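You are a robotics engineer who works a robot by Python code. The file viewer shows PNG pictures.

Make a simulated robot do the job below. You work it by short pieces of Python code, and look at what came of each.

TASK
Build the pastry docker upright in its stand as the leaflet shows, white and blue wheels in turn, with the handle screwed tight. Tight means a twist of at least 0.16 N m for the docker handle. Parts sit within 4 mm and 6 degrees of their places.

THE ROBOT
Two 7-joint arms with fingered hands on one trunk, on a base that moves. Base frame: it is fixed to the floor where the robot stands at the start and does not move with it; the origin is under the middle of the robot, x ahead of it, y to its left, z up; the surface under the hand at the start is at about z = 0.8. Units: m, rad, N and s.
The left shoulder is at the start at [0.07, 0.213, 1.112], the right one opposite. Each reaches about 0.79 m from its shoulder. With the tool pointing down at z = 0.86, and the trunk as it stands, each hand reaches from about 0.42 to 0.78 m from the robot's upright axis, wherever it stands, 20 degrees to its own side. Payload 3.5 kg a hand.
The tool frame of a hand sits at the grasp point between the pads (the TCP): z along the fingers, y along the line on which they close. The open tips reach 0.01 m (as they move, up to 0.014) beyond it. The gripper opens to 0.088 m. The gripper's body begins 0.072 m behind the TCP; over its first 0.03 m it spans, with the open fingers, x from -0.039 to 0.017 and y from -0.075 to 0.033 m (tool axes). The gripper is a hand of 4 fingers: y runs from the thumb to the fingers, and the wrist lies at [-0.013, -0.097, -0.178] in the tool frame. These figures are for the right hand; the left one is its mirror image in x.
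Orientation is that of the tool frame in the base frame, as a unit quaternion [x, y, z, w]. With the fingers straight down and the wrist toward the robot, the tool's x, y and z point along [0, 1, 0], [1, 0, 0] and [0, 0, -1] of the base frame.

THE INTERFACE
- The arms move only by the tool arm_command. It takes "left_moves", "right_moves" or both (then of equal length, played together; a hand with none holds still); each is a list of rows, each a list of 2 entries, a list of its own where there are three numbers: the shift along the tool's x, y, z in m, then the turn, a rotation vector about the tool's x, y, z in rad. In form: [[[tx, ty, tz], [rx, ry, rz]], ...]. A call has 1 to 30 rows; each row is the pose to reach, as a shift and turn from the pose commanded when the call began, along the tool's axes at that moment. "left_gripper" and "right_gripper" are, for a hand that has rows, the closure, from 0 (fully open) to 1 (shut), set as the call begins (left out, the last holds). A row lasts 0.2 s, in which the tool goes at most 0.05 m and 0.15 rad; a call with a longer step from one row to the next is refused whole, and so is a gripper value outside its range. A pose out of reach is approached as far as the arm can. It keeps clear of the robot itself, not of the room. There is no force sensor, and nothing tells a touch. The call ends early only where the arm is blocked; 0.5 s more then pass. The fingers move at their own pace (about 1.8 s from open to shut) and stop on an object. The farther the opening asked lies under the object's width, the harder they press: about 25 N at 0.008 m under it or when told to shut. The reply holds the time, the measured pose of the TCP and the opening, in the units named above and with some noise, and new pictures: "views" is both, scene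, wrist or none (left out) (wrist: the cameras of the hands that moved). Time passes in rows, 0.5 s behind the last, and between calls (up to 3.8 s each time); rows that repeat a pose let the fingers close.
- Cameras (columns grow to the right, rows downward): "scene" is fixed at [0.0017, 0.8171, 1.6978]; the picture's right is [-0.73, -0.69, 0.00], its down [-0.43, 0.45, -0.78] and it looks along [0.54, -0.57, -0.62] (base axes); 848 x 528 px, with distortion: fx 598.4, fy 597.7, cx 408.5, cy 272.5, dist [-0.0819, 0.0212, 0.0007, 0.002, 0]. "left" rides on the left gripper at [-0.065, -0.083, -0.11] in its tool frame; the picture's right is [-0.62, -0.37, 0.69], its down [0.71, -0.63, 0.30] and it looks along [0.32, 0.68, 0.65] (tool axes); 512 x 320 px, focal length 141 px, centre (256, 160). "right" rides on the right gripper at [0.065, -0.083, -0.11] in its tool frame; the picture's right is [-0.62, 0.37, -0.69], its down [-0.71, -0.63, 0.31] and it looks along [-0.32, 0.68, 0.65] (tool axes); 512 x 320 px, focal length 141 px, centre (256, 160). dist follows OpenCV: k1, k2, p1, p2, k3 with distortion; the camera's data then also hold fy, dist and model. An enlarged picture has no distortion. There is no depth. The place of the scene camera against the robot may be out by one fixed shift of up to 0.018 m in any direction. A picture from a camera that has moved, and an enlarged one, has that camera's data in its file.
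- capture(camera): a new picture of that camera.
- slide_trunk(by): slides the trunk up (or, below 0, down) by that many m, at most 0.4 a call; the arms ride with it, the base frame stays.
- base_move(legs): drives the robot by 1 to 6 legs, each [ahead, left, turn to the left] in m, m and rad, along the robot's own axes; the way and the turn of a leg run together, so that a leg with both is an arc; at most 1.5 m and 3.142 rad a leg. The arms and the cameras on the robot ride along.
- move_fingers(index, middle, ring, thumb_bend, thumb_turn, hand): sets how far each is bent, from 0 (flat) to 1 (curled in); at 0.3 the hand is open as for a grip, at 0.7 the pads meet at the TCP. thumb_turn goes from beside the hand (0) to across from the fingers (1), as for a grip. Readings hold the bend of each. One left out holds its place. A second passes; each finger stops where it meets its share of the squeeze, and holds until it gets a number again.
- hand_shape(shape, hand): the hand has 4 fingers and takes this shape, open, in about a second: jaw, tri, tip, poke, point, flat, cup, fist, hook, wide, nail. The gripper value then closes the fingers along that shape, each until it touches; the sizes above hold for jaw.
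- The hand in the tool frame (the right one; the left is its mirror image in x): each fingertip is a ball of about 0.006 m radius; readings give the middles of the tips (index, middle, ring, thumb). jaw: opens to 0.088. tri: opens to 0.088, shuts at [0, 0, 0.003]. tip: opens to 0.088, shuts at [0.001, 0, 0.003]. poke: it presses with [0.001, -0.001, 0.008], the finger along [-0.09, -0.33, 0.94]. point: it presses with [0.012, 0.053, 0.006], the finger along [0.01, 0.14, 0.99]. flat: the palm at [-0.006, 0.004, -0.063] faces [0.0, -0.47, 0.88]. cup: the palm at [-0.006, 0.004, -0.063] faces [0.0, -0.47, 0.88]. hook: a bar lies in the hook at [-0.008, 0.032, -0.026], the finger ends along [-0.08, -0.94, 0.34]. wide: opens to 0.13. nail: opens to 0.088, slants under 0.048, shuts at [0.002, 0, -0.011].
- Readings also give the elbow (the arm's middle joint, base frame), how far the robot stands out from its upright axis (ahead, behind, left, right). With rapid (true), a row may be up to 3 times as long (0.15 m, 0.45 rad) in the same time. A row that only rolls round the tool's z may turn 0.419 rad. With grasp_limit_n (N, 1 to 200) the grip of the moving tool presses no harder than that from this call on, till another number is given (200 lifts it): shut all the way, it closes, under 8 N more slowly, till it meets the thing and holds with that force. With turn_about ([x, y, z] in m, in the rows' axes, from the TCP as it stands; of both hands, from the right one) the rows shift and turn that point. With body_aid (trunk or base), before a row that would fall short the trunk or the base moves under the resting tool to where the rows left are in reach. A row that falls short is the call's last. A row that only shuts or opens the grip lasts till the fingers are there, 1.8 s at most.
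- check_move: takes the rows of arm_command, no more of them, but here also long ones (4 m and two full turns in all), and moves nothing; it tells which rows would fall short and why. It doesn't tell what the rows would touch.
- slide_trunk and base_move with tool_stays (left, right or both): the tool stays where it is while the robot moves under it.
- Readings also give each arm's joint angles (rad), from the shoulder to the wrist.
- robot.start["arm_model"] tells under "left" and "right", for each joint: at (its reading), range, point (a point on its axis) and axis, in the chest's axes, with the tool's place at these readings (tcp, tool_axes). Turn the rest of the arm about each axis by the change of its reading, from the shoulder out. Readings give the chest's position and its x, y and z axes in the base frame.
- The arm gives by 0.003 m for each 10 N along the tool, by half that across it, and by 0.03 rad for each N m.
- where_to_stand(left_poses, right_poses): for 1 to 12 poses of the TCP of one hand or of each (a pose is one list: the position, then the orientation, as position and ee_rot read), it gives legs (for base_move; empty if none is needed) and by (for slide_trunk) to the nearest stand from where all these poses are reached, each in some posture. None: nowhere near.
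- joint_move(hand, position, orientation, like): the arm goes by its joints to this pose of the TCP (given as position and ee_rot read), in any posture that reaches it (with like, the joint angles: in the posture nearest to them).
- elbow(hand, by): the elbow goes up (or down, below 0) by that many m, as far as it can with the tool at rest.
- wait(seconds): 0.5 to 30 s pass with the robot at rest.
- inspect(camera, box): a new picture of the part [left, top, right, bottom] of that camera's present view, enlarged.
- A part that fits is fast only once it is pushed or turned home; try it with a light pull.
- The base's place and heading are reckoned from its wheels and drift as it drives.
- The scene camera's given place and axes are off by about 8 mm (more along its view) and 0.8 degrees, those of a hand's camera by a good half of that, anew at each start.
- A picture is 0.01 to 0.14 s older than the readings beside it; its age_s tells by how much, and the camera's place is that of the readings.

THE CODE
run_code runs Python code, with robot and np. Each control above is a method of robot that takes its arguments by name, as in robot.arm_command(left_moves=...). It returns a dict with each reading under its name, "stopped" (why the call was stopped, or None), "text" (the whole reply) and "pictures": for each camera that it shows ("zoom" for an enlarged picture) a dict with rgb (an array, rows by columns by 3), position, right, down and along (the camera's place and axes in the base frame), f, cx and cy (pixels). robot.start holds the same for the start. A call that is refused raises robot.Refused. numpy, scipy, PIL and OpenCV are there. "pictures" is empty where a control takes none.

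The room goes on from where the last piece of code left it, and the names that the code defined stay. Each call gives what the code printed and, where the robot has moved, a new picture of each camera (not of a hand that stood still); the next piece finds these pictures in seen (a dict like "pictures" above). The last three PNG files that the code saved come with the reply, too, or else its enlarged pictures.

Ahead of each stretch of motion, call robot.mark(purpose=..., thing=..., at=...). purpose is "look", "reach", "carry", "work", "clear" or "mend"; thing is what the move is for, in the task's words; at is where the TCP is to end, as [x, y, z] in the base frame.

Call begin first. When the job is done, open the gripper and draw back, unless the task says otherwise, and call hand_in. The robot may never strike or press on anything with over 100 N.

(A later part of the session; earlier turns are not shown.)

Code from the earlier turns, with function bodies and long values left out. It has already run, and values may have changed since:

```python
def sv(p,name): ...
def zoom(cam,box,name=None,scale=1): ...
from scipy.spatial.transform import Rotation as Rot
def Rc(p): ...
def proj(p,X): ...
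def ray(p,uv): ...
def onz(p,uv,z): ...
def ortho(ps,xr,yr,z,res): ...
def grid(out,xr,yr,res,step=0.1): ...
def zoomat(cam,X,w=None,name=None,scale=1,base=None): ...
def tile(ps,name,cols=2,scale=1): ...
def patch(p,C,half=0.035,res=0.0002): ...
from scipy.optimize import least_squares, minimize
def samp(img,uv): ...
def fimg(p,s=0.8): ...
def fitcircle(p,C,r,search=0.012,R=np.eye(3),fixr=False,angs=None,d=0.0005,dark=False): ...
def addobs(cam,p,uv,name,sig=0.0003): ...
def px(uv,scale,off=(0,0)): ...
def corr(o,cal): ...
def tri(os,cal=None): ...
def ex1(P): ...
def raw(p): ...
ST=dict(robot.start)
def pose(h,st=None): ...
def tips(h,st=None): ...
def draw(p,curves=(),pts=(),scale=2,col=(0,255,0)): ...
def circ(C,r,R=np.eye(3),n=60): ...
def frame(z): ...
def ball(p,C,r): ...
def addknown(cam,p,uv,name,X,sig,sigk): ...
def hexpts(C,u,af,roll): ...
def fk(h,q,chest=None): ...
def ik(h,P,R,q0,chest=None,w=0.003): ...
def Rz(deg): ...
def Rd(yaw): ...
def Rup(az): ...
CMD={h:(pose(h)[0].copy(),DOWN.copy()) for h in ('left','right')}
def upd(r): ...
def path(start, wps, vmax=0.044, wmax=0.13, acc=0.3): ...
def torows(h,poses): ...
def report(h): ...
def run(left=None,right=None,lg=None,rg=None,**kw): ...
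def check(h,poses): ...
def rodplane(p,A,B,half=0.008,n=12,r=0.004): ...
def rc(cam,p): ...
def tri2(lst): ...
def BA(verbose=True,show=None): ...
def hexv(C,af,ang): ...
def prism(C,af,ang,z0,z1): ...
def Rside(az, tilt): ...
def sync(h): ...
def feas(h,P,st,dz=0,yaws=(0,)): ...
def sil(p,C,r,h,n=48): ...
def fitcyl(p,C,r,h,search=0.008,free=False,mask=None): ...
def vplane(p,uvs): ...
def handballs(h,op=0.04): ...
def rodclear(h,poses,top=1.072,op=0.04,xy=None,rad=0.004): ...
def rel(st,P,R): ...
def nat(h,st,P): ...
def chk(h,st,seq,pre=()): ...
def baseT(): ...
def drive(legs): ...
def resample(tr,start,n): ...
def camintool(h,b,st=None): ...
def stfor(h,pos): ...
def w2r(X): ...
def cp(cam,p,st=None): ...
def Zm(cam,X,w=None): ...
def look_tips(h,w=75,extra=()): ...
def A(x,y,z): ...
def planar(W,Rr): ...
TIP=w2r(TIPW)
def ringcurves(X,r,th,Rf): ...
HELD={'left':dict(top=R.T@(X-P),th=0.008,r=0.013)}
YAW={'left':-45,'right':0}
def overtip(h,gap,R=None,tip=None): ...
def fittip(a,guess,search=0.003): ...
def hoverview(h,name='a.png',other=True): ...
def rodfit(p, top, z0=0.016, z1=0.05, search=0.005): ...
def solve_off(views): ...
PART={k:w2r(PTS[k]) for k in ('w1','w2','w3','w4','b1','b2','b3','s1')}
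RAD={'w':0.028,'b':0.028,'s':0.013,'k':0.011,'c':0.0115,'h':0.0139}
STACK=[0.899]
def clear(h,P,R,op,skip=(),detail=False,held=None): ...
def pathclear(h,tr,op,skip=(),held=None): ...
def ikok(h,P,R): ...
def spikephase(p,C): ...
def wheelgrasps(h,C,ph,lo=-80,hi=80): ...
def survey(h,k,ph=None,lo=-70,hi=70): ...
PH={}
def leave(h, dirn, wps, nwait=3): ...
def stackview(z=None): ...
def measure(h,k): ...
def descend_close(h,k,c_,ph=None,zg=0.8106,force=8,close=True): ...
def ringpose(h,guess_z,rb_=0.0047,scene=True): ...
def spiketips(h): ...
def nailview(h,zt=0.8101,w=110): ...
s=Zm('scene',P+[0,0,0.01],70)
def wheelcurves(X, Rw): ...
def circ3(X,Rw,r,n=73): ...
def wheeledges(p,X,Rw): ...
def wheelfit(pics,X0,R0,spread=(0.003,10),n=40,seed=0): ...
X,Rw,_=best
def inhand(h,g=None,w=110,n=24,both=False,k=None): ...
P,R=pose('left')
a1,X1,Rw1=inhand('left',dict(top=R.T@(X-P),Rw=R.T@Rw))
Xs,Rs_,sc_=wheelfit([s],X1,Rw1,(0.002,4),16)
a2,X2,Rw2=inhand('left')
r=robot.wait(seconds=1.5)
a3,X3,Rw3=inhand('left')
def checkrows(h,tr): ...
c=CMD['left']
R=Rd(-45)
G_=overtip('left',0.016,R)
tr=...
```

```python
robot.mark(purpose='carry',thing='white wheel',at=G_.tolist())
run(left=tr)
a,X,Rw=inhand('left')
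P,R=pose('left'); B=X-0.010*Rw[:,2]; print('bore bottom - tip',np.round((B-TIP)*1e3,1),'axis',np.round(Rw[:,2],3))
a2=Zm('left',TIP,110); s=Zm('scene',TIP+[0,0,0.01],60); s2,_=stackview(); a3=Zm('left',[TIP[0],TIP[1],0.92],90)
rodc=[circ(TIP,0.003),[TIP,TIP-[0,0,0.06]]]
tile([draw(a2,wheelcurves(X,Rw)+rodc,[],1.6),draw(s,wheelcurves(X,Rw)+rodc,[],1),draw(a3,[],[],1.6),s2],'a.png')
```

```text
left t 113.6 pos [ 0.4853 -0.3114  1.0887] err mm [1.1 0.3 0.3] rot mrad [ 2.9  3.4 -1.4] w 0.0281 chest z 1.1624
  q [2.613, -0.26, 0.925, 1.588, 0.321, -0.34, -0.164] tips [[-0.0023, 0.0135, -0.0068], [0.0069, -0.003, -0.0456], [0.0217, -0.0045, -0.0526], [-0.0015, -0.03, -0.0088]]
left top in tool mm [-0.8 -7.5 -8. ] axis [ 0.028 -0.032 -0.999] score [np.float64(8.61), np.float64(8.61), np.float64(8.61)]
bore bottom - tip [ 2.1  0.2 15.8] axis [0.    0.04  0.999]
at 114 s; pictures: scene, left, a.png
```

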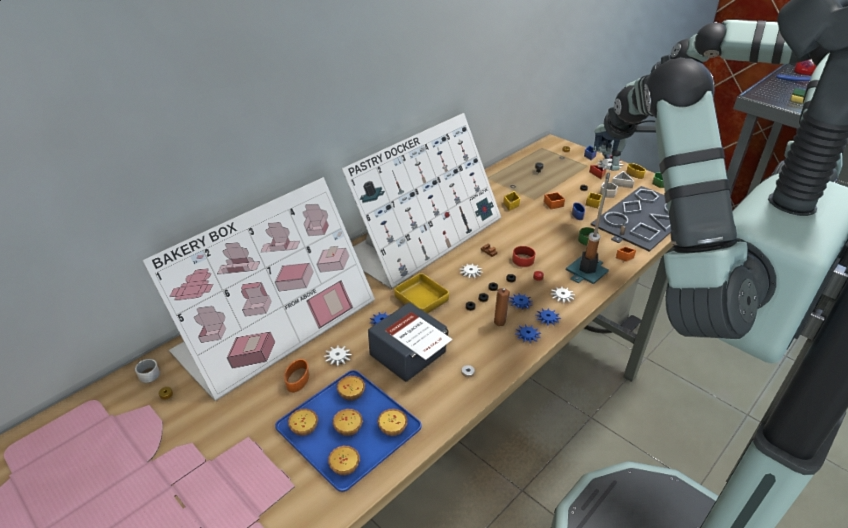

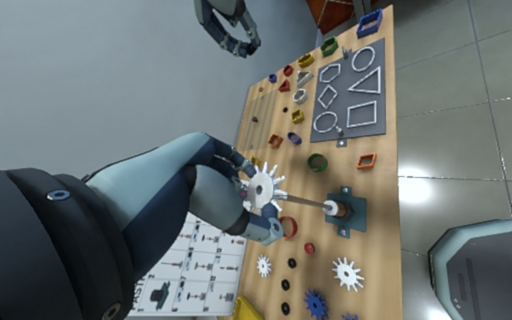

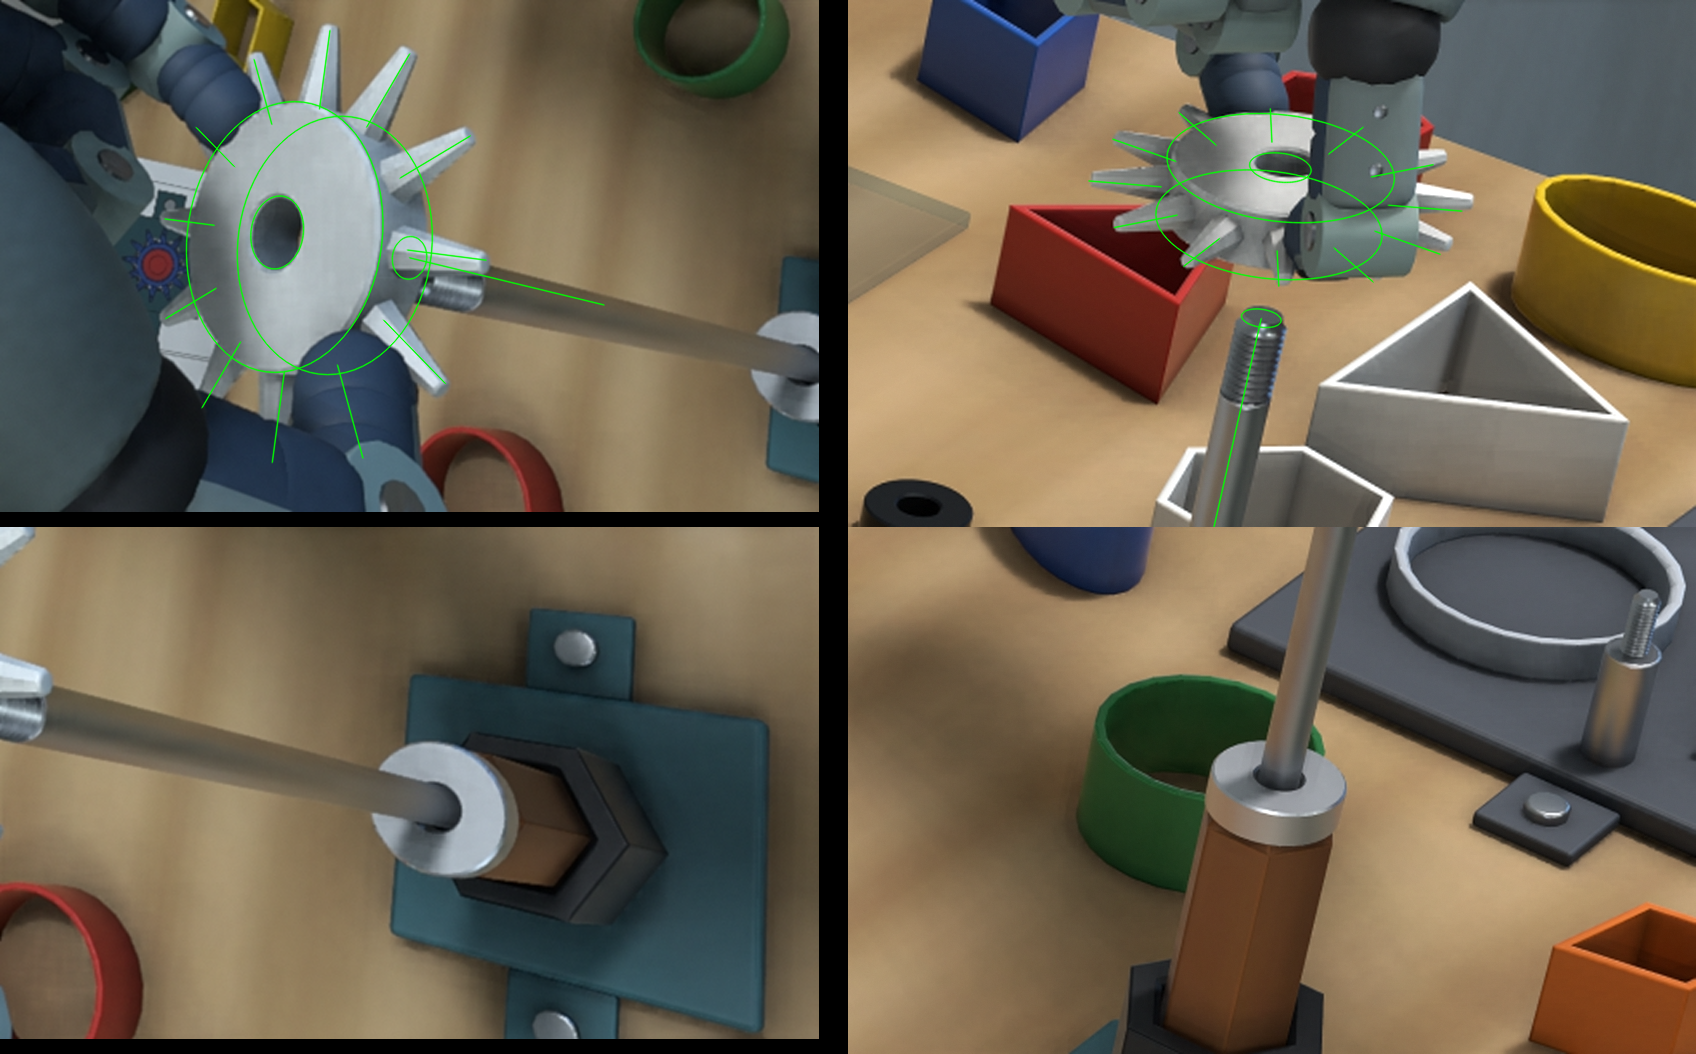

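```python
def shiftfit(p,X0,Rw,search=0.004):
    v=X0-p['position']; v/=np.linalg.norm(v); e1=np.cross(v,[0,0,1]); e1/=np.linalg.norm(e1); e2=np.cross(e1,v); img=fimg(p,1.0)
    def sc(u):
        I,O,Wt=wheeledges(p,X0+1e-3*(u[0]*e1+u[1]*e2),Rw)
        return -(Wt*np.sqrt(np.linalg.norm(samp(img,proj(p,I))-samp(img,proj(p,O)),axis=-1))).sum()/Wt.sum()
    g=np.arange(-search*1e3,search*1e3+.01,0.5); u=np.array(min((sc((x,y)),x,y) for x in g for y in g)[1:])
    s=minimize(sc,u,method='Nelder-Mead',options=dict(initial_simplex=np.vstack([u,u+0.3*np.eye(2)]),xatol=0.01,fatol=1e-4))
    return X0+1e-3*(s.x[0]*e1+s.x[1]*e2),np.round(s.x,1),round(-s.fun,2)
def alignwheel(h,refit=True,z0=0.018,z1=0.055):
    if refit: a,X,Rw=inhand(h)
    else:
        P,R=pose(h); X=P+R@HELD[h]['top']; Rw=R@HELD[h]['Rw']
    a2=Zm(h,TIP-[0,0,0.01],130); s=Zm('scene',TIP-[0,0,0.005],60)
    Xs,u,sc_=shiftfit(s,X,Rw); print('scene shift',u,sc_)
    ra=rodfit(a2,TIP,z0,z1); rs=rodfit(s,TIP,0.016,0.04); print('rod hand',np.round(ra[2]*1e3,2),ra[3:],'scene',np.round(rs[2]*1e3,2),rs[3:])
    d=0.010*Rw[:,2]; off=solve_off([(a2,X-d,ra[0]),(s,Xs-d,rs[0])])
    print('bore bottom - shaft mm',np.round(off*1e3,2),'gap',round((X-d-TIP)[2]*1e3,1),'axis',np.round(Rw[:,2],3))
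    ln=lambda r:[[r[0]+sg*0.004*r[1],r[0]+sg*0.004*r[1]-[0,0,0.06]] for sg in (1,-1)]
    tile([draw(a2,wheelcurves(X,Rw)+ln(ra),[],1.6),draw(s,wheelcurves(Xs,Rw)+ln(rs),[],1)],'a.png')
    return off,X-d,Rw
off,B,Rw=alignwheel('left',False)
```

```text
scene shift [0.5 0.6] 6.48
rod hand 2.2 (0.0079, 40) scene -0.1 (0.0079, 40)
sideways mm [-1.81  1.67] dirs [[0.05, 1.0], [0.92, 0.39]]
bore bottom - shaft mm [ 2.64 -1.95] gap 15.8 axis [0.    0.04  0.999]
at 114 s; pictures: a.png
```

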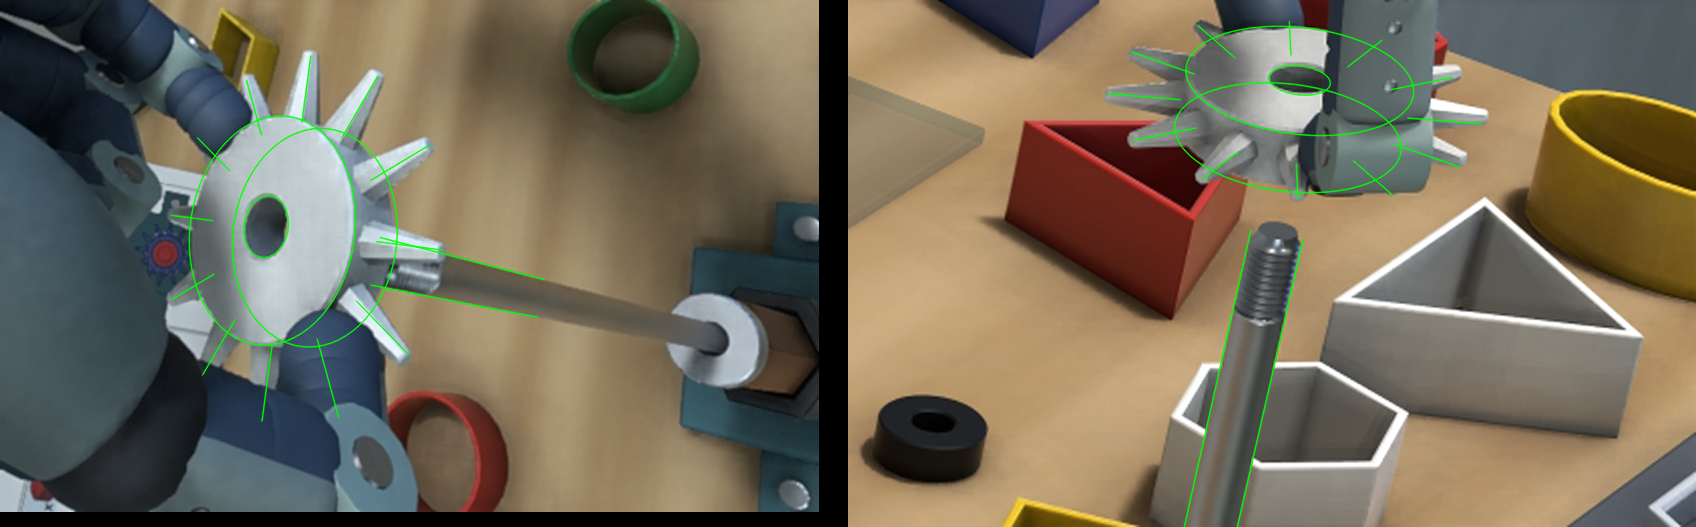

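```python
def levelled(h,Rw,frac=1.0):
    n=Rw[:,2]; return Rot.from_rotvec(frac*np.cross(n,[0,0,1])).as_matrix()
def approach(h,off,B,Rw,gap,frac=1.0,n=4):
    c=CMD[h]; P,R=pose(h); Q=levelled(h,Rw,frac)
    Bn=np.array([B[0]-off[0],B[1]-off[1],TIP[2]+gap]); Pn=Bn+Q@(P-B)+(c[0]-P)
    return path(c,[dict(p=Pn,R=Q@c[1],v=0.006)])
tr=approach('left',off*[1,0.5],B,Rw,0.003); print(len(tr))
run(left=tr)
off,B,Rw=alignwheel('left')
```

```text
3
left t 114.7 pos [ 0.4832 -0.3094  1.0745] err mm [ 1.6  1.4 -0.9] rot mrad [0.7 2.  0.5] w 0.0281 chest z 1.1624
  q [2.576, -0.272, 0.956, 1.58, 0.398, -0.337, -0.201] tips [[-0.0023, 0.0135, -0.0068], [0.0069, -0.003, -0.0456], [0.0217, -0.0045, -0.0526], [-0.0015, -0.03, -0.0088]]
left top in tool mm [-1.  -7.7 -8.3] axis [ 0.036 -0.032 -0.999] score [np.float64(8.88), np.float64(8.88), np.float64(8.88)]
scene shift [-0.2  1.8] 7.07
rod hand 1.95 (0.0079, 40) scene -0.1 (0.0079, 40)
sideways mm [0.33 0.89] dirs [[0.03, 1.0], [0.92, 0.39]]
bore bottom - shaft mm [0.84 0.31] gap 2.1 axis [0.005 0.008 1.   ]
at 115 s; pictures: scene, left, a.png
```

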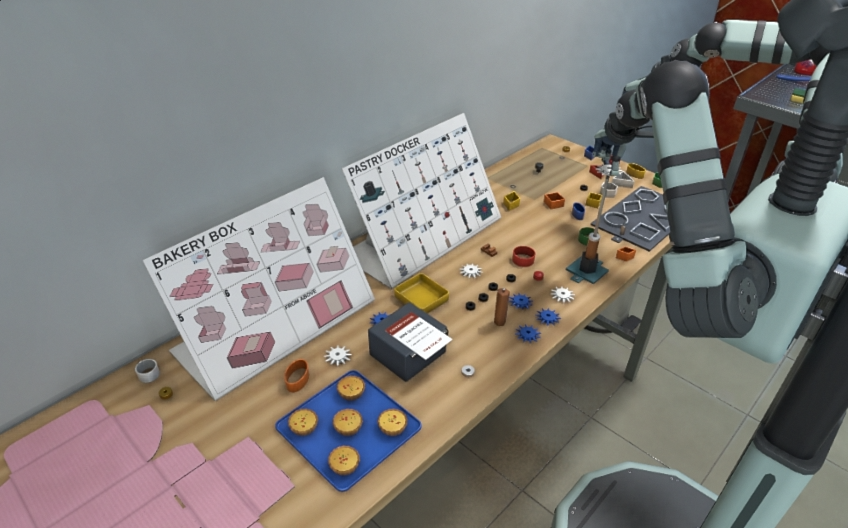

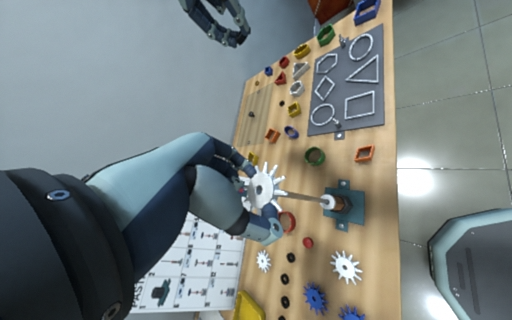

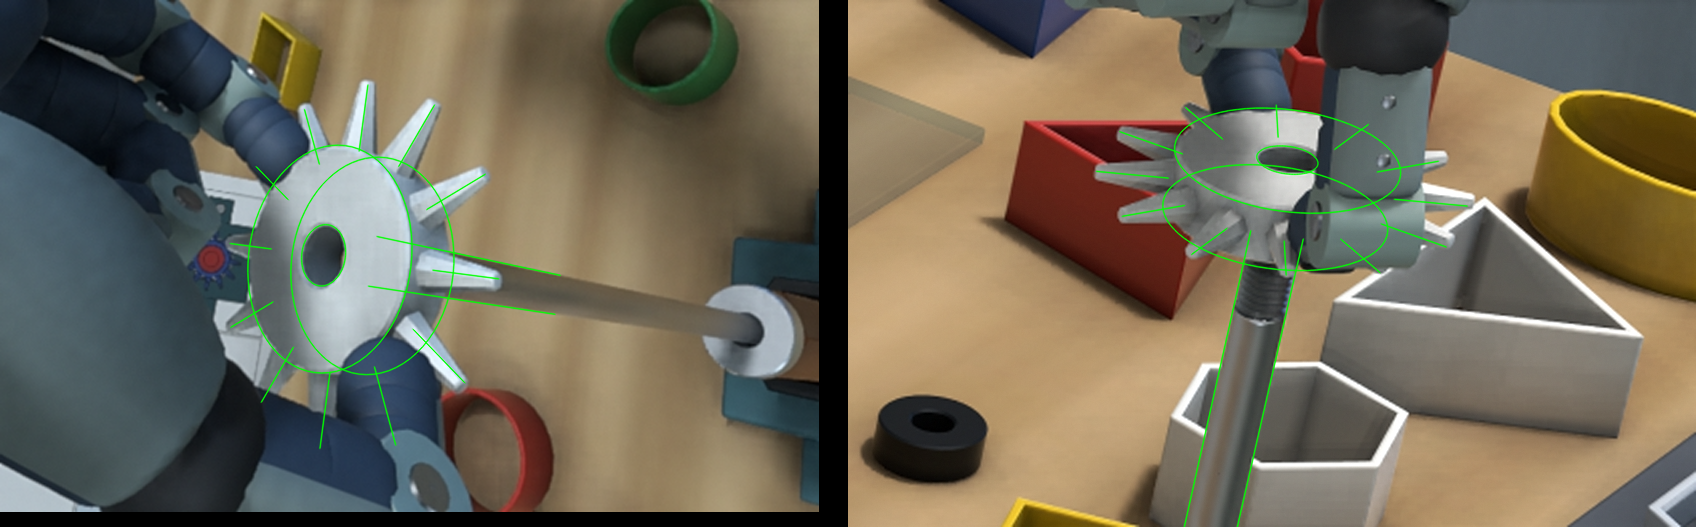

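```python
c=CMD['left']; d=np.array([-off[0],-off[1]-0.0002,0])
tr=[(c[0]+d*min(1,(i+1)/1.5)-[0,0,z],c[1]) for i,z in enumerate((0.0015,0.004,0.007,0.010,0.014,0.019,0.024))]
run(left=tr)
a,X,Rw=inhand('left'); s=Zm('scene',TIP-[0,0,0.01],60)
print('top - tip',np.round((X-TIP)*1e3,1))
tile([draw(a,[],[],1.6),s],'a.png')
```

```text
left t 116.6 pos [ 0.4817 -0.3116  1.057 ] err mm [ 1.  -0.3  5.6] rot mrad [-4.1 -2.1  0.5] w 0.0293 chest z 1.1621
  q [2.491, -0.257, 1.014, 1.588, 0.494, -0.258, -0.253] tips [[-0.002, 0.0131, -0.0096], [0.0069, -0.003, -0.0456], [0.021, -0.0046, -0.053], [-0.0015, -0.03, -0.0088]]
left top in tool mm [-1.2 -8.2 -9.4] axis [ 0.029 -0.075 -0.997] score [np.float64(7.69), np.float64(7.69), np.float64(7.69)]
top - tip [-2.3  0.3 -4.3]
at 117 s; pictures: scene, left, a.png
```

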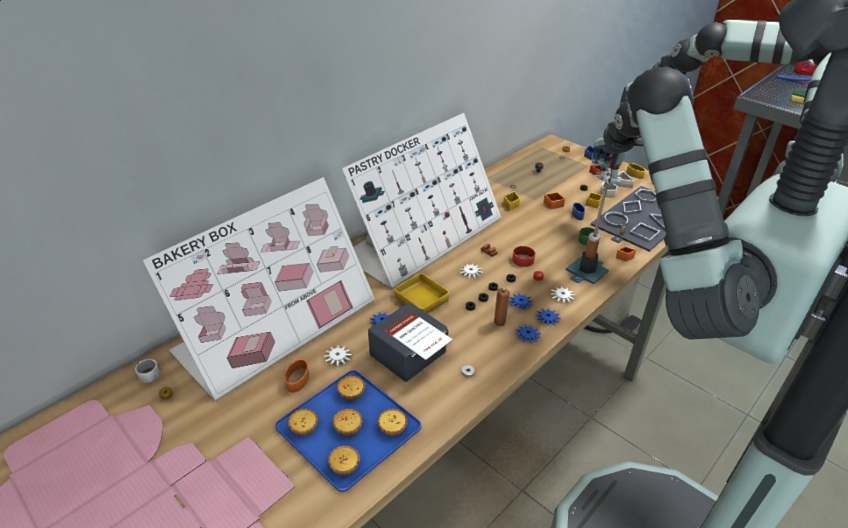

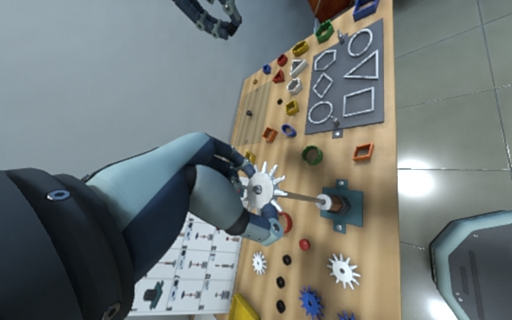

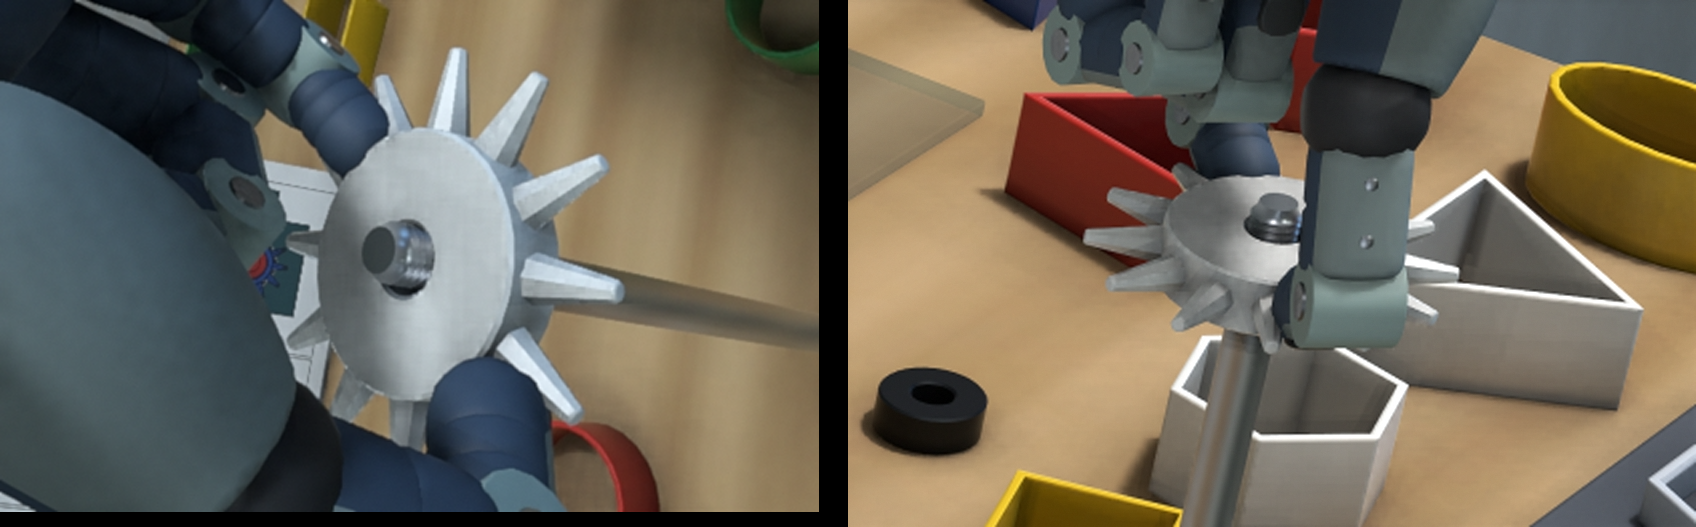

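```python
a=Zm('left',X+[0,0,0.001],40); s=Zm('scene',X-[0,0,0.004],22)
a2=Zm('left',TIP-[0,0,0.01],130); s2=Zm('scene',TIP-[0,0,0.005],60)
Xs,u,sc_=shiftfit(s2,X,Rw); ra=rodfit(a2,TIP,0.05,0.08); rs=rodfit(s2,TIP,0.022,0.04); print(u,ra[2:],rs[2:])
for nm,d in (('top',0),('bottom',0.010)):
    print(nm,np.round(solve_off([(a2,X-d*Rw[:,2],ra[0]),(s2,Xs-d*Rw[:,2],rs[0])])*1e3,2))
print(Rw[:,2])
tile([draw(a,[circ3(X,Rw,0.0046)],[],1.6),draw(s,[circ3(Xs,Rw,0.0046)],[],1)],'a.png')
```

```text
[-1.6  0.8] (np.float64(-5.000000000006041e-05), 0.0079, 40) (np.float64(-0.0002000000000000595), 0.0078000000000000005, 40)
sideways mm [ 0.27 -0.28] dirs [[0.03, 1.0], [0.92, 0.39]]
top [-0.42  0.28]
sideways mm [-0.11 -0.11] dirs [[0.03, 1.0], [0.92, 0.39]]
bottom [-0.07 -0.11]
[-0.0348  0.0381  0.9987]
at 117 s; pictures: a.png
```

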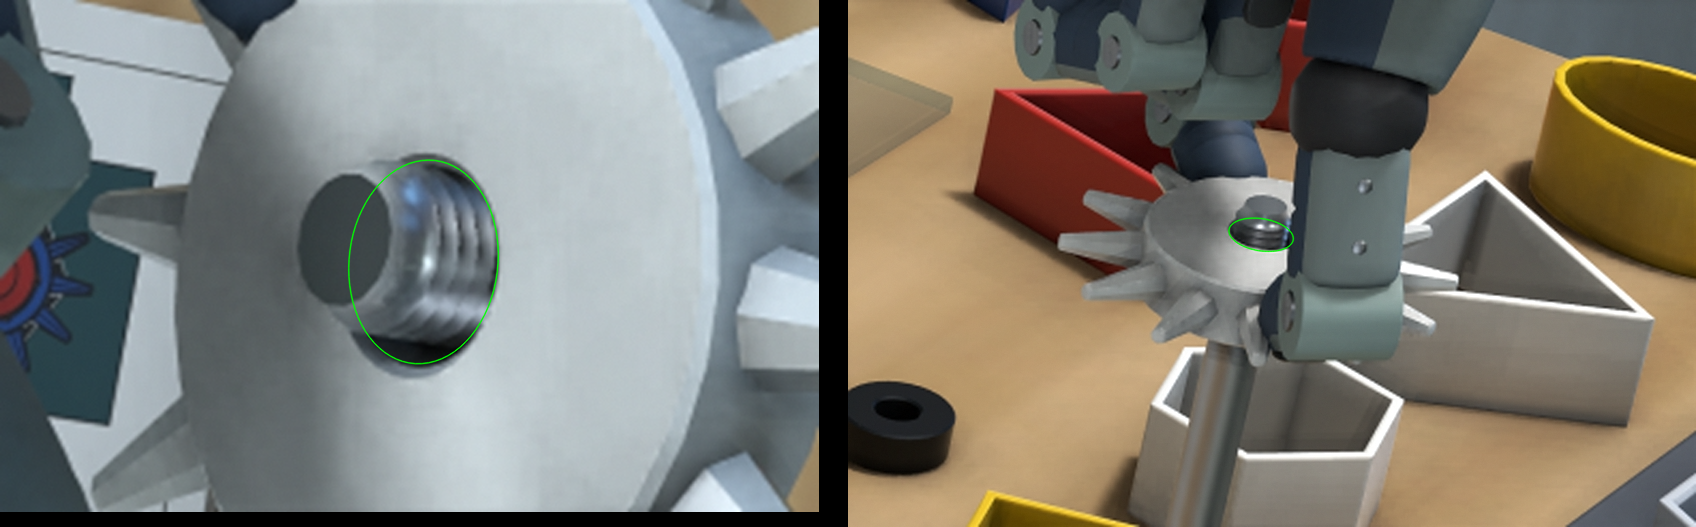

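```python
c=CMD['left']
robot.mark(purpose='clear',thing='white wheel',at=(c[0]+[0,0,0.004]).tolist())
run(left=[(c[0]+[0,0,0.004],c[1])]*4,lg=0.36,grasp_limit_n=200)
s=Zm('scene',TIP-[0,0,0.01],70); s2,_=stackview(0.93)
tile([s,s2],'a.png')
```

```text
left t 117.9 pos [ 0.4818 -0.3114  1.0553] err mm [ 1.1 -0.1 -0.1] rot mrad [ 0.7  2.1 -1.3] w 0.057 chest z 1.1616
  q [2.491, -0.255, 1.014, 1.597, 0.494, -0.258, -0.253] tips [[0.0001, 0.0346, -0.0047], [0.0066, -0.0042, -0.0395], [0.0214, -0.0062, -0.0457], [-0.0004, -0.0361, -0.0055]]
at 118 s; pictures: scene, left, a.png
```

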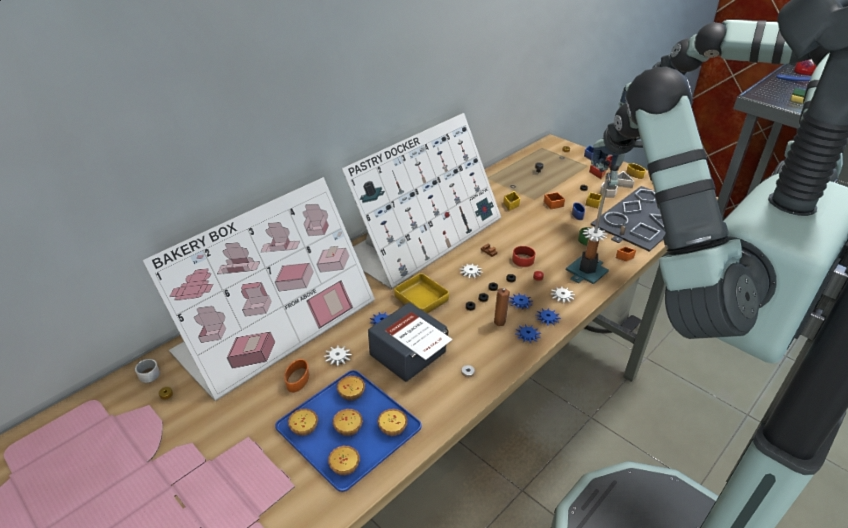

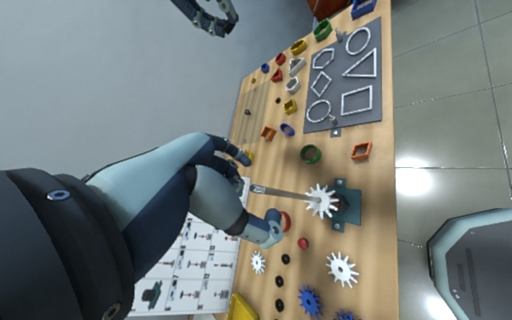

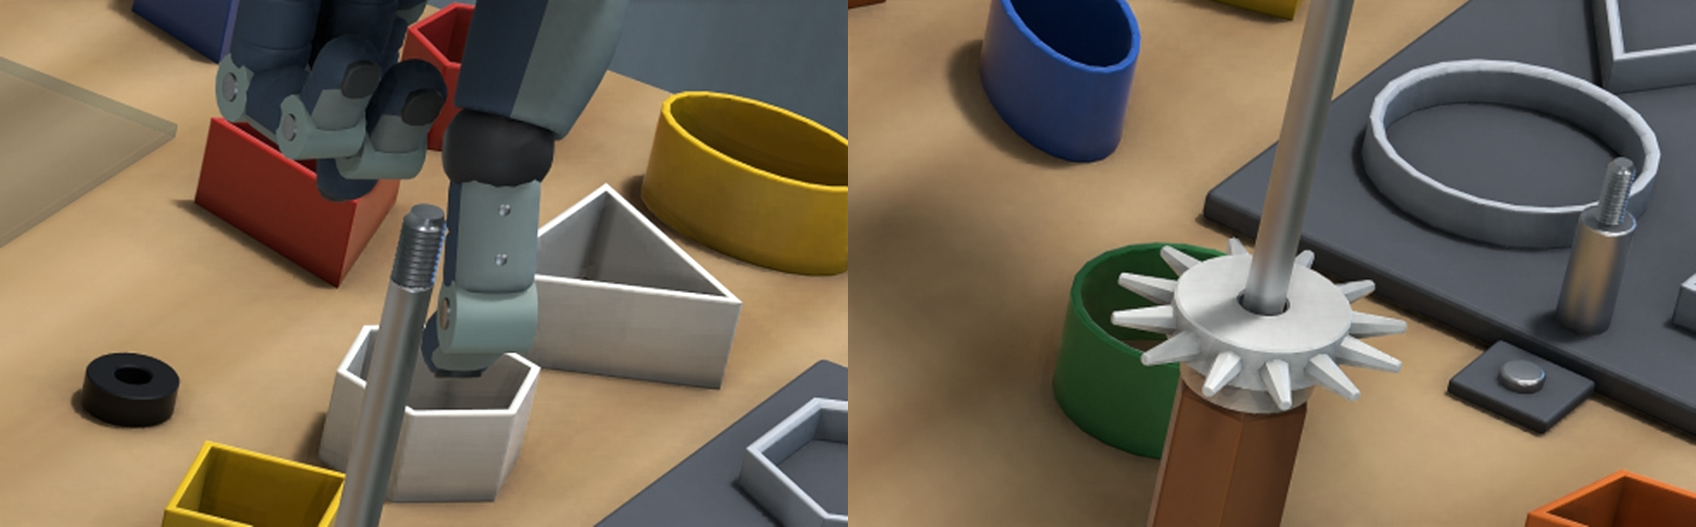

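```python
STACK[0]=0.9165; del HELD['left']
a,s,c1,c2,X,Rf=ringpose('right',0.0025)
tile([draw(a,ringcurves(c1,0.011,0.009,Rf),[],1.6),draw(s,ringcurves(c2,0.011,0.009,Rf),[],1)],'a.png')
print(pose('right'),ST['right_joint angles'],ST['right_elbow'])
sync('right')
for yaw in (0,20,30,45):
    R=Rd(yaw); tr=path(CMD['right'],[dict(p=TIP+[0,0,0.035],R=R),dict(p=TIP-[0,0,0.015])])
    print(yaw,checkrows('right',tr).split('\n')[0])
_hb=handballs
SHAPE={'left':'nail','right':'tri'}
def handballs(h,op=0.04):
    if SHAPE[h]!='nail': return _hb(h,op)
    y=op/2+0.006; B=[]
    def seg(a,b,r0,r1,n=4):
        for t in np.linspace(0,1,n): B.append([*(np.array(a)*(1-t)+np.array(b)*t),r0*(1-t)+r1*t])
    seg((0,y,-0.010),(0.002,y+0.014,-0.016),0.006,0.007,3); seg((0.002,y+0.014,-0.016),(0.005,0.026+0.85*y,-0.038),0.007,0.008,3); seg((0.005,0.026+0.85*y,-0.038),(0.011,0.026,-0.066),0.008,0.009)
    for x in (-0.007,-0.021):
        seg((x,-0.004,-0.042),(x,0.008,-0.032),0.006,0.007,2); seg((x,0.008,-0.032),(x-0.002,0.026,-0.032),0.007,0.008,2); seg((x-0.002,0.026,-0.032),(x-0.006,0.024,-0.068),0.008,0.01)
    seg((0,-y,-0.010),(0,-y-0.019,-0.015),0.006,0.008,3); seg((0,-y-0.019,-0.015),(0,-0.028-0.7*y,-0.046),0.008,0.01); seg((0,-0.028-0.7*y,-0.046),(0,-0.04,-0.08),0.012,0.016)
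    for x in (-0.022,0.0): seg((x,0.012,-0.078),(x,-0.045,-0.105),0.018,0.02)
    seg((-0.013,-0.055,-0.123),(-0.013,-0.097,-0.178),0.044,0.046,3); B.append([0.068,-0.092,-0.119,0.02]); seg((0.03,-0.085,-0.13),(0.06,-0.09,-0.125),0.012,0.012,2)
    B=np.array(B)
    if h=='left': B[:,0]*=-1
    return B
def survey2(h,k,lo=-95,hi=30):
    C=PART[k]; op=0.052 if k[0] in 'wb' else 2*RAD[k[0]]+0.012
    ys=[y for y in PH[k]+15+30*np.arange(-8,6) if lo<=y<=hi] if k in PH else range(lo,hi+1,15)
    for yaw in ys:
        G_=np.array([C[0],C[1],0.795]); cl_=min(clear(h,G_+[0,0,dz],Rd(yaw),op,(k,)) for dz in (0,0.015,0.03,0.06))
        print('  ',k,'yaw %.1f'%yaw,cl_,'ik',ikok(h,G_,Rd(yaw)))
for k in ('b2','b3','b1'): survey2('left',k)
```

```text
hand cam [ 0.0073 -0.0006  0.0025] 4.53 5.5
scene [-0.0002  0.0067  0.0025] 3.79 5.2
both [ 0.01   -0.0021 -0.0022] [1.58, 1.58]
(array([ 0.5449, -0.5323,  1.1085]), array([[ 0.2137,  0.9769, -0.0041],
       [ 0.9769, -0.2137,  0.0019],
       [ 0.001 , -0.0044, -1.    ]])) [2.965, 0.805, 0.202, 1.824, 0.819, -0.227, -0.63] [0.176, -0.5507, 1.363]
0 right hand would fall short: row 6, 7, 8, 9, 10 (row 6: the arm would meet the other arm; short by 0.005 m and 0.0 rad; the last pose is in reach with the trunk moved by -0.2 m; with body_aid the robot looks for a place from which the rows are in reach)
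20 every row is in reach
30 every row is in reach
45 every row is in reach
   b2 yaw -73.5 (np.float64(-5.1), 'b3') ik 0.2
   b2 yaw -43.5 (np.float64(12.9), 'b1') ik 0.3
   b2 yaw -13.5 (np.float64(-2.5), 'b1') ik 0.2
   b2 yaw 16.5 (np.float64(-2.0), 'b1') ik 0.3
   b3 yaw -89.5 (np.float64(-5.5), 'b2') ik 0.2
   b3 yaw -59.5 (np.float64(6.7), 'b2') ik 0.3
   b3 yaw -29.5 (np.float64(9.7), 'handle') ik 0.3
   b3 yaw 0.5 (np.float64(-1.6), 'handle') ik 0.3
   b1 yaw -91.7 (np.float64(-13.1), 'handle') ik 0.1
   b1 yaw -61.7 (np.float64(-16.3), 'handle') ik 0.2
   b1 yaw -31.7 (np.float64(4.1), 'b2') ik 0.2
   b1 yaw -1.7 (np.float64(-8.0), 'b2') ik 0.1
   b1 yaw 28.3 (np.float64(3.7), 'b2') ik 0.2
at 118 s; pictures: scene, a.png
```

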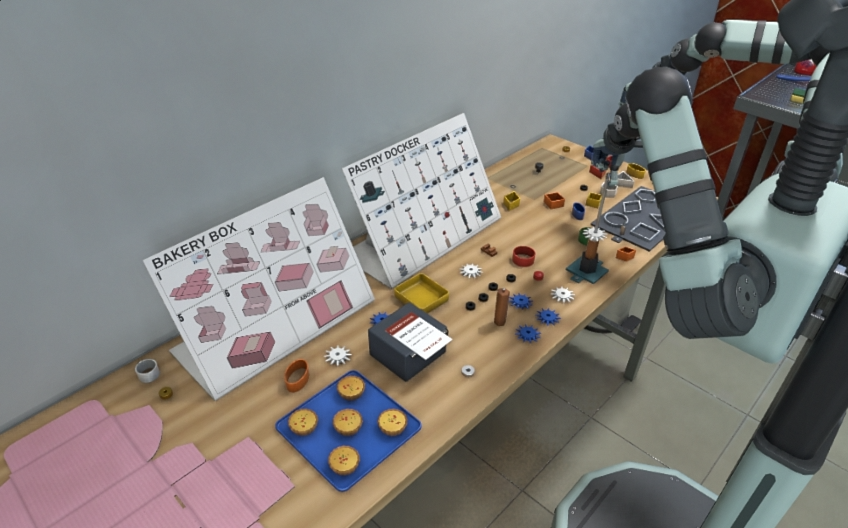

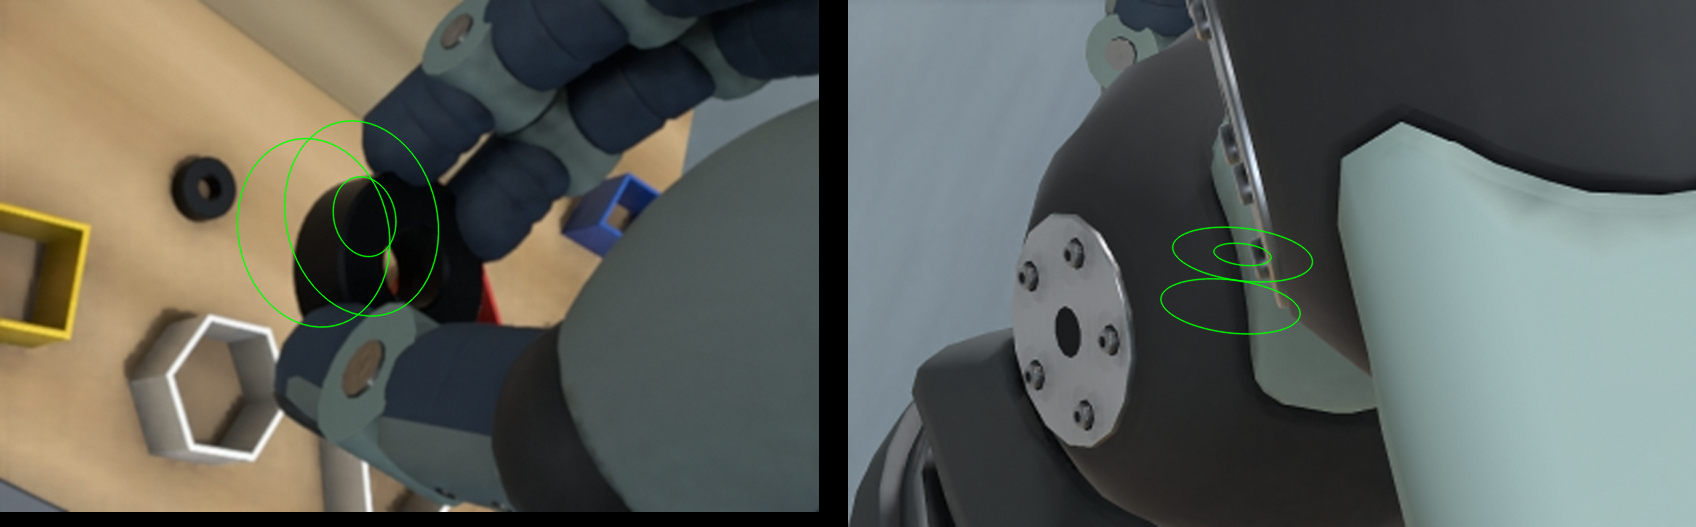

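```python
def bright(p,g=0.5):
    q=dict(p); q['rgb']=(255*(np.asarray(p['rgb'])/255.)**g).astype(np.uint8); return q
def ringedges(p,X,Rw,r,th,rb=0.0046):
    o=p['position']; n=Rw[:,2]; d=0.0004; a=np.linspace(0,2*np.pi,60,endpoint=False); e=np.stack([np.cos(a),np.sin(a),0*a],-1)@Rw.T
    I=[X+(rb-d)*e,X+(r-d)*e]; O=[X+(rb+d)*e,X+(r+d)*e]
    v=o-X; vh=v-(v@n)*n; vh/=np.linalg.norm(vh); near=e@vh>0
    I.append(X-th*n+(r-d)*e[near]); O.append(X-th*n+(r+d)*e[near])
    w=np.cross(n,vh); zs=np.linspace(0.1,0.9,8)[:,None]*th
    for sg in (1,-1): I.append(X-zs*n+sg*(r-d)*w); O.append(X-zs*n+sg*(r+d)*w)
    return np.vstack(I),np.vstack(O)
def ringfit(pics,X0,R0,r,th,search=0.007,tilt=True,dz=True,gam=0.5,n=6):
    im2=[fimg(bright(p,gam),2.0) for p in pics]; im1=[fimg(bright(p,gam),1.0) for p in pics]
    def mk(v): return X0+R0@np.array([v[0],v[1],v[2]*dz])*1e-3, R0@Rot.from_rotvec(np.radians([v[3]*3*tilt,v[4]*3*tilt,0])).as_matrix()
    def sc(v,imgs,k):
        X,Rw=mk(v); s=0
        for p,img in zip(pics,imgs):
            I,O=ringedges(p,X,Rw,r,th); m=(I+O)/2; I=m+(I-m)*k; O=m+(O-m)*k
            s+=np.sqrt(np.linalg.norm(samp(img,proj(p,I))-samp(img,proj(p,O)),axis=-1)).mean()
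        return -s/len(pics)+0.002*(v[2]**2+v[3]**2+v[4]**2)
    g=np.arange(-search*1e3,search*1e3+.01,0.8); st=sorted([np.array([x,y,0,0,0.]) for x in g for y in g],key=lambda v:sc(v,im2,1.8))[:n]; out=[]
    for v in st:
        s=minimize(sc,v,args=(im1,1.0),method='Nelder-Mead',options=dict(initial_simplex=np.vstack([v,v+0.6*np.eye(5)]),xatol=0.01,fatol=1e-4,maxfev=600)); out.append((s.fun,s.x))
    out.sort(key=lambda x:x[0]); return (*mk(out[0][1]),[round(float(-o[0]),2) for o in out[:3]])
def rcur(X,Rw,r,th): return [circ3(X,Rw,0.0046),circ3(X,Rw,r),circ3(X-th*Rw[:,2],Rw,r)]
P,R=pose('right'); Rf=R@np.diag([1,-1,-1.]); g=P+R@[0,-0.002,0.0025]
a=Zm('right',g,60); l=Zm('left',g,45)
X,Rw,sc_=ringfit([a],g,Rf,0.011,0.009); print(np.round(R.T@(X-P)*1e3,1),np.round(R.T@Rw[:,2],3),sc_)
tile([draw(bright(a),rcur(X,Rw,0.011,0.009),[],1.6),draw(bright(a),[],[],1.6),draw(bright(l),rcur(X,Rw,0.011,0.009),[],1.6)],'a.png')
```

```text
[-2.7  0.9  4.8] [-0.021 -0.061 -0.998] [6.28, 6.28, 6.28]
at 118 s; pictures: a.png
```

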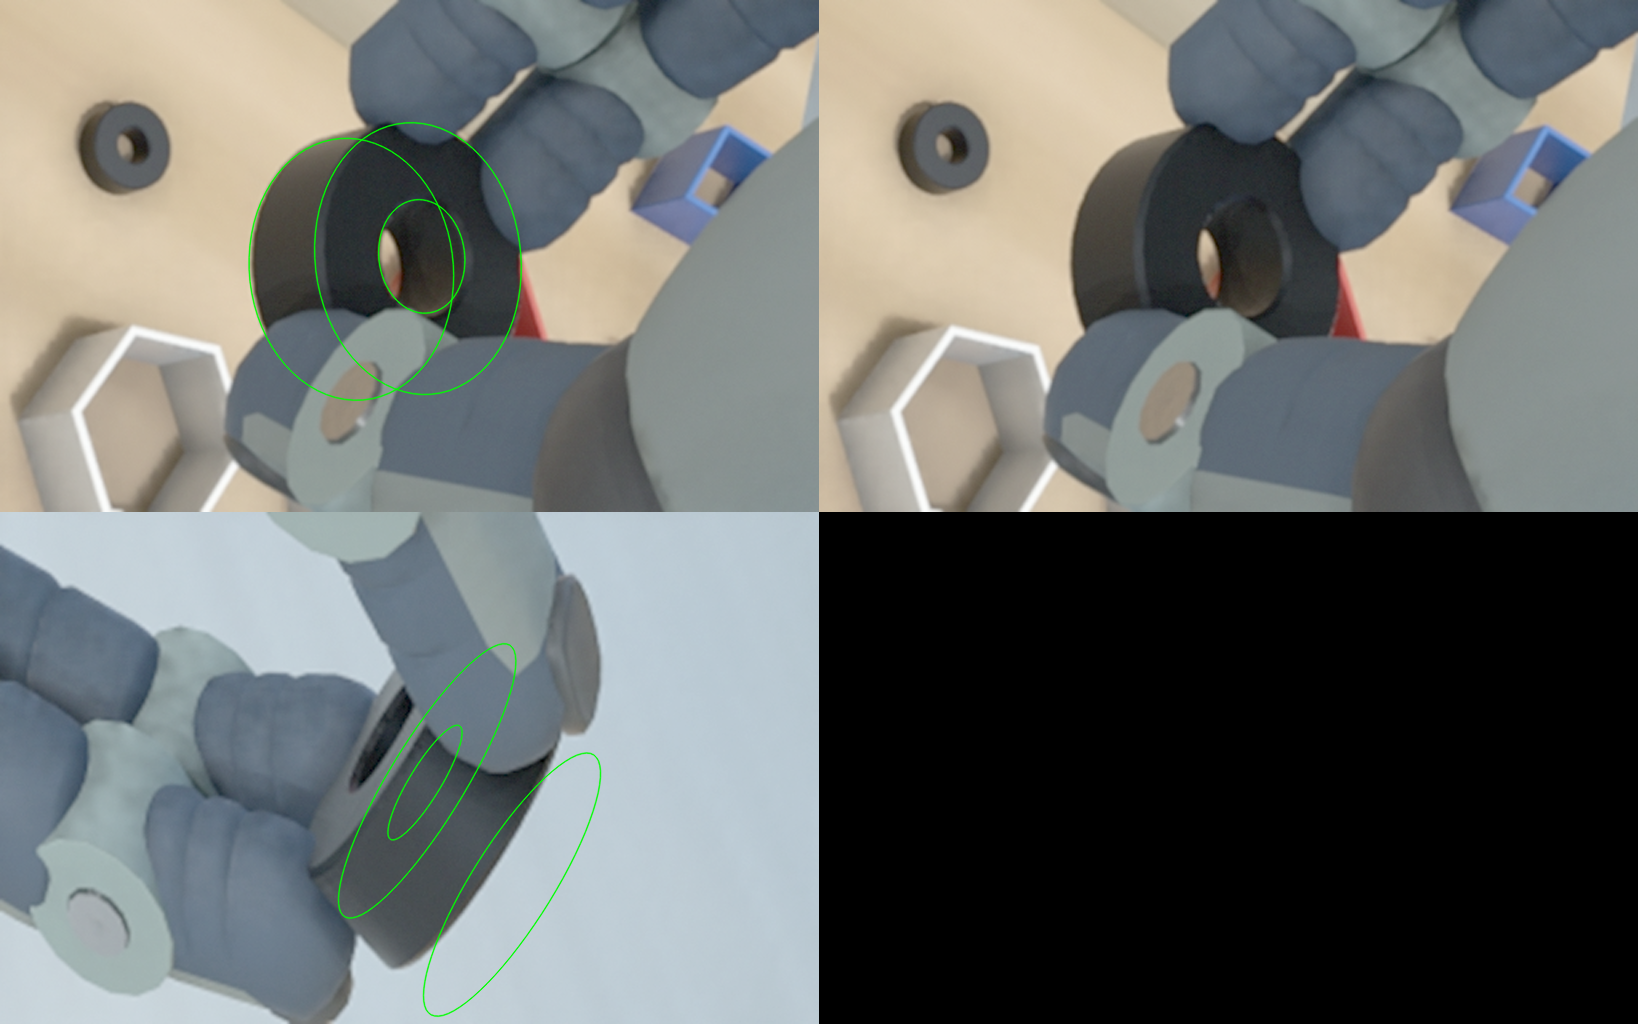

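```python
for r_,th_ in ((0.0108,0.009),(0.0108,0.010),(0.0108,0.008)):
    X,Rw,sc_=ringfit([a],P+R@[-0.002,0,0.003],Rf,r_,th_,0.002,n=3); print(r_,th_,np.round(R.T@(X-P)*1e3,1),np.round(R.T@Rw[:,2],3),sc_)
HELD['right']=dict(top=np.array([-0.0018,-0.0003,0.003]),Rw=np.diag([1,-1,-1.]),th=0.009,r=0.0108)
YAW['right']=40
def leave2(h,wps):
    c=CMD[h]; return path(c,[dict(p=c[0]+[0,0,0.04],v=0.022,r=0.012)]+wps)
def hoverpose(k,yaw,z=0.809): return np.array([PART[k][0],PART[k][1],z]),Rd(yaw)
sync('left'); G_,R=hoverpose('b2',-43.5)
trl=leave2('left',[dict(p=[0.46,-0.13,1.085],r=0.08),dict(p=G_+[0,0,0.06],R=R,r=0.04),dict(p=G_,v=0.02)])
GR=overtip('right',0.012)
trr=[CMD['right']]*5+path(CMD['right'],[dict(p=GR+[0,-0.02,0.02],R=Rd(40),v=0.03,r=0.02),dict(p=GR,v=0.012)])
print(len(trl),len(trr),pathclear('left',trl[3:],0.052,('b2',)),pathclear('right',trr,0.02,held=0.011))
n=max(len(trl),len(trr)); pad=lambda t:list(t)+[t[-1]]*(n-len(t))
print(robot.check_move(left_moves=torows('left',pad(trl)),right_moves=torows('right',pad(trr)))['text'])
```

```text
0.0108 0.009 [-1.5 -0.4  2.8] [-0.02  -0.054 -0.998] [6.27, 6.26, 6.14]
0.0108 0.01 [-2.2  0.7  3.7] [ 0.037 -0.151 -0.988] [5.98, 5.96, 5.93]
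0.0108 0.008 [ 0.2 -2.7 -0.3] [-0.035 -0.006 -0.999] [6.53, 6.53, 6.4]
15 17 ((np.float64(21.9), 'b1'), 11) ((np.float64(12.1), 'rod'), 16)
every row is in reach
left fingertips at the last pose, as now bent (base frame): [[0.478, -0.119, 0.814], [0.454, -0.087, 0.849], [0.463, -0.076, 0.855], [0.427, -0.071, 0.815]]
right fingertips at the last pose, as now bent (base frame): [[0.48, -0.292, 1.093], [0.489, -0.302, 1.092], [0.486, -0.323, 1.15], [0.463, -0.315, 1.093]]
at 118 s; pictures: scene
```

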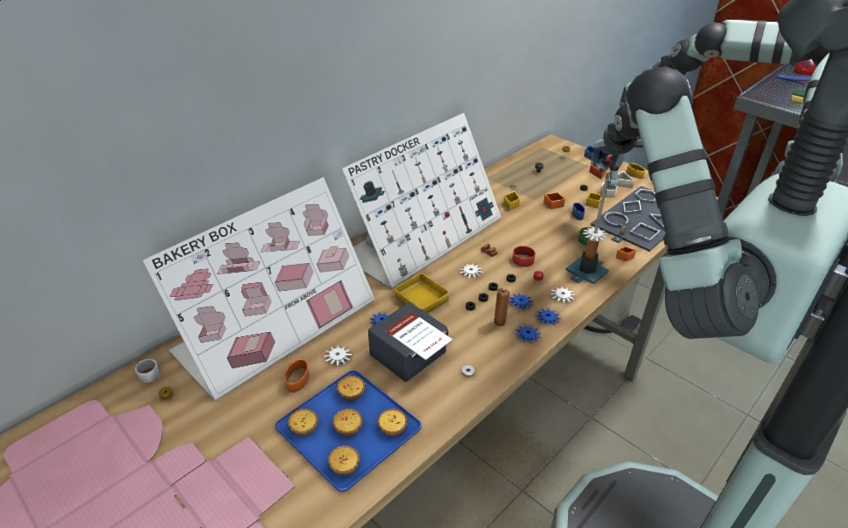

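```python
robot.mark(purpose='carry',thing='spacer',at=GR.tolist())
run(left=trl,right=trr,lg=0.42)
c1,ph,ims=nailview('left')
P,R=pose('right'); H=HELD['right']; X0=P+R@H['top']
a=Zm('right',X0-[0,0,0.012],90); s=Zm('scene',X0-[0,0,0.018],45)
tile(ims+[draw(bright(a,0.7),rcur(X0,R@H['Rw'],H['r'],H['th']),[],1.6),draw(bright(s,0.7),rcur(X0,R@H['Rw'],H['r'],H['th']),[],1)],'a.png')
```

```text
left t 122.2 pos [ 0.4521 -0.0951  0.8099] err mm [-0.9  1.4  0.9] rot mrad [ 4.5 -0.3 -6. ] w 0.0502 chest z 1.1622
  q [1.913, 0.251, 0.562, 2.128, 0.136, 0.592, -0.869] tips [[-0.0001, 0.0312, -0.0097], [0.0066, -0.0031, -0.0404], [0.0214, -0.0062, -0.0457], [-0.0003, -0.0326, -0.0101]]
right t 122.2 pos [ 0.4764 -0.304   1.0978] err mm [-0.   1.8  2.9] rot mrad [3.5 2.8 1.7] w 0.0135 chest z 1.1622
  q [2.653, 0.967, 0.918, 2.187, 0.866, -0.307, -0.941] tips [[0.0076, 0.0126, 0.0037], [-0.0071, 0.0132, 0.004], [-0.0211, -0.0037, -0.0543], [-0.0011, -0.0149, 0.0035]]
wheel centre - middle of tips (tool mm) [-0.   2.2  9.7] score 13.0 gap - pinch line deg 0.2 tips z [0.8195 0.8201]
at 122 s; pictures: scene, right, left, a.png
```

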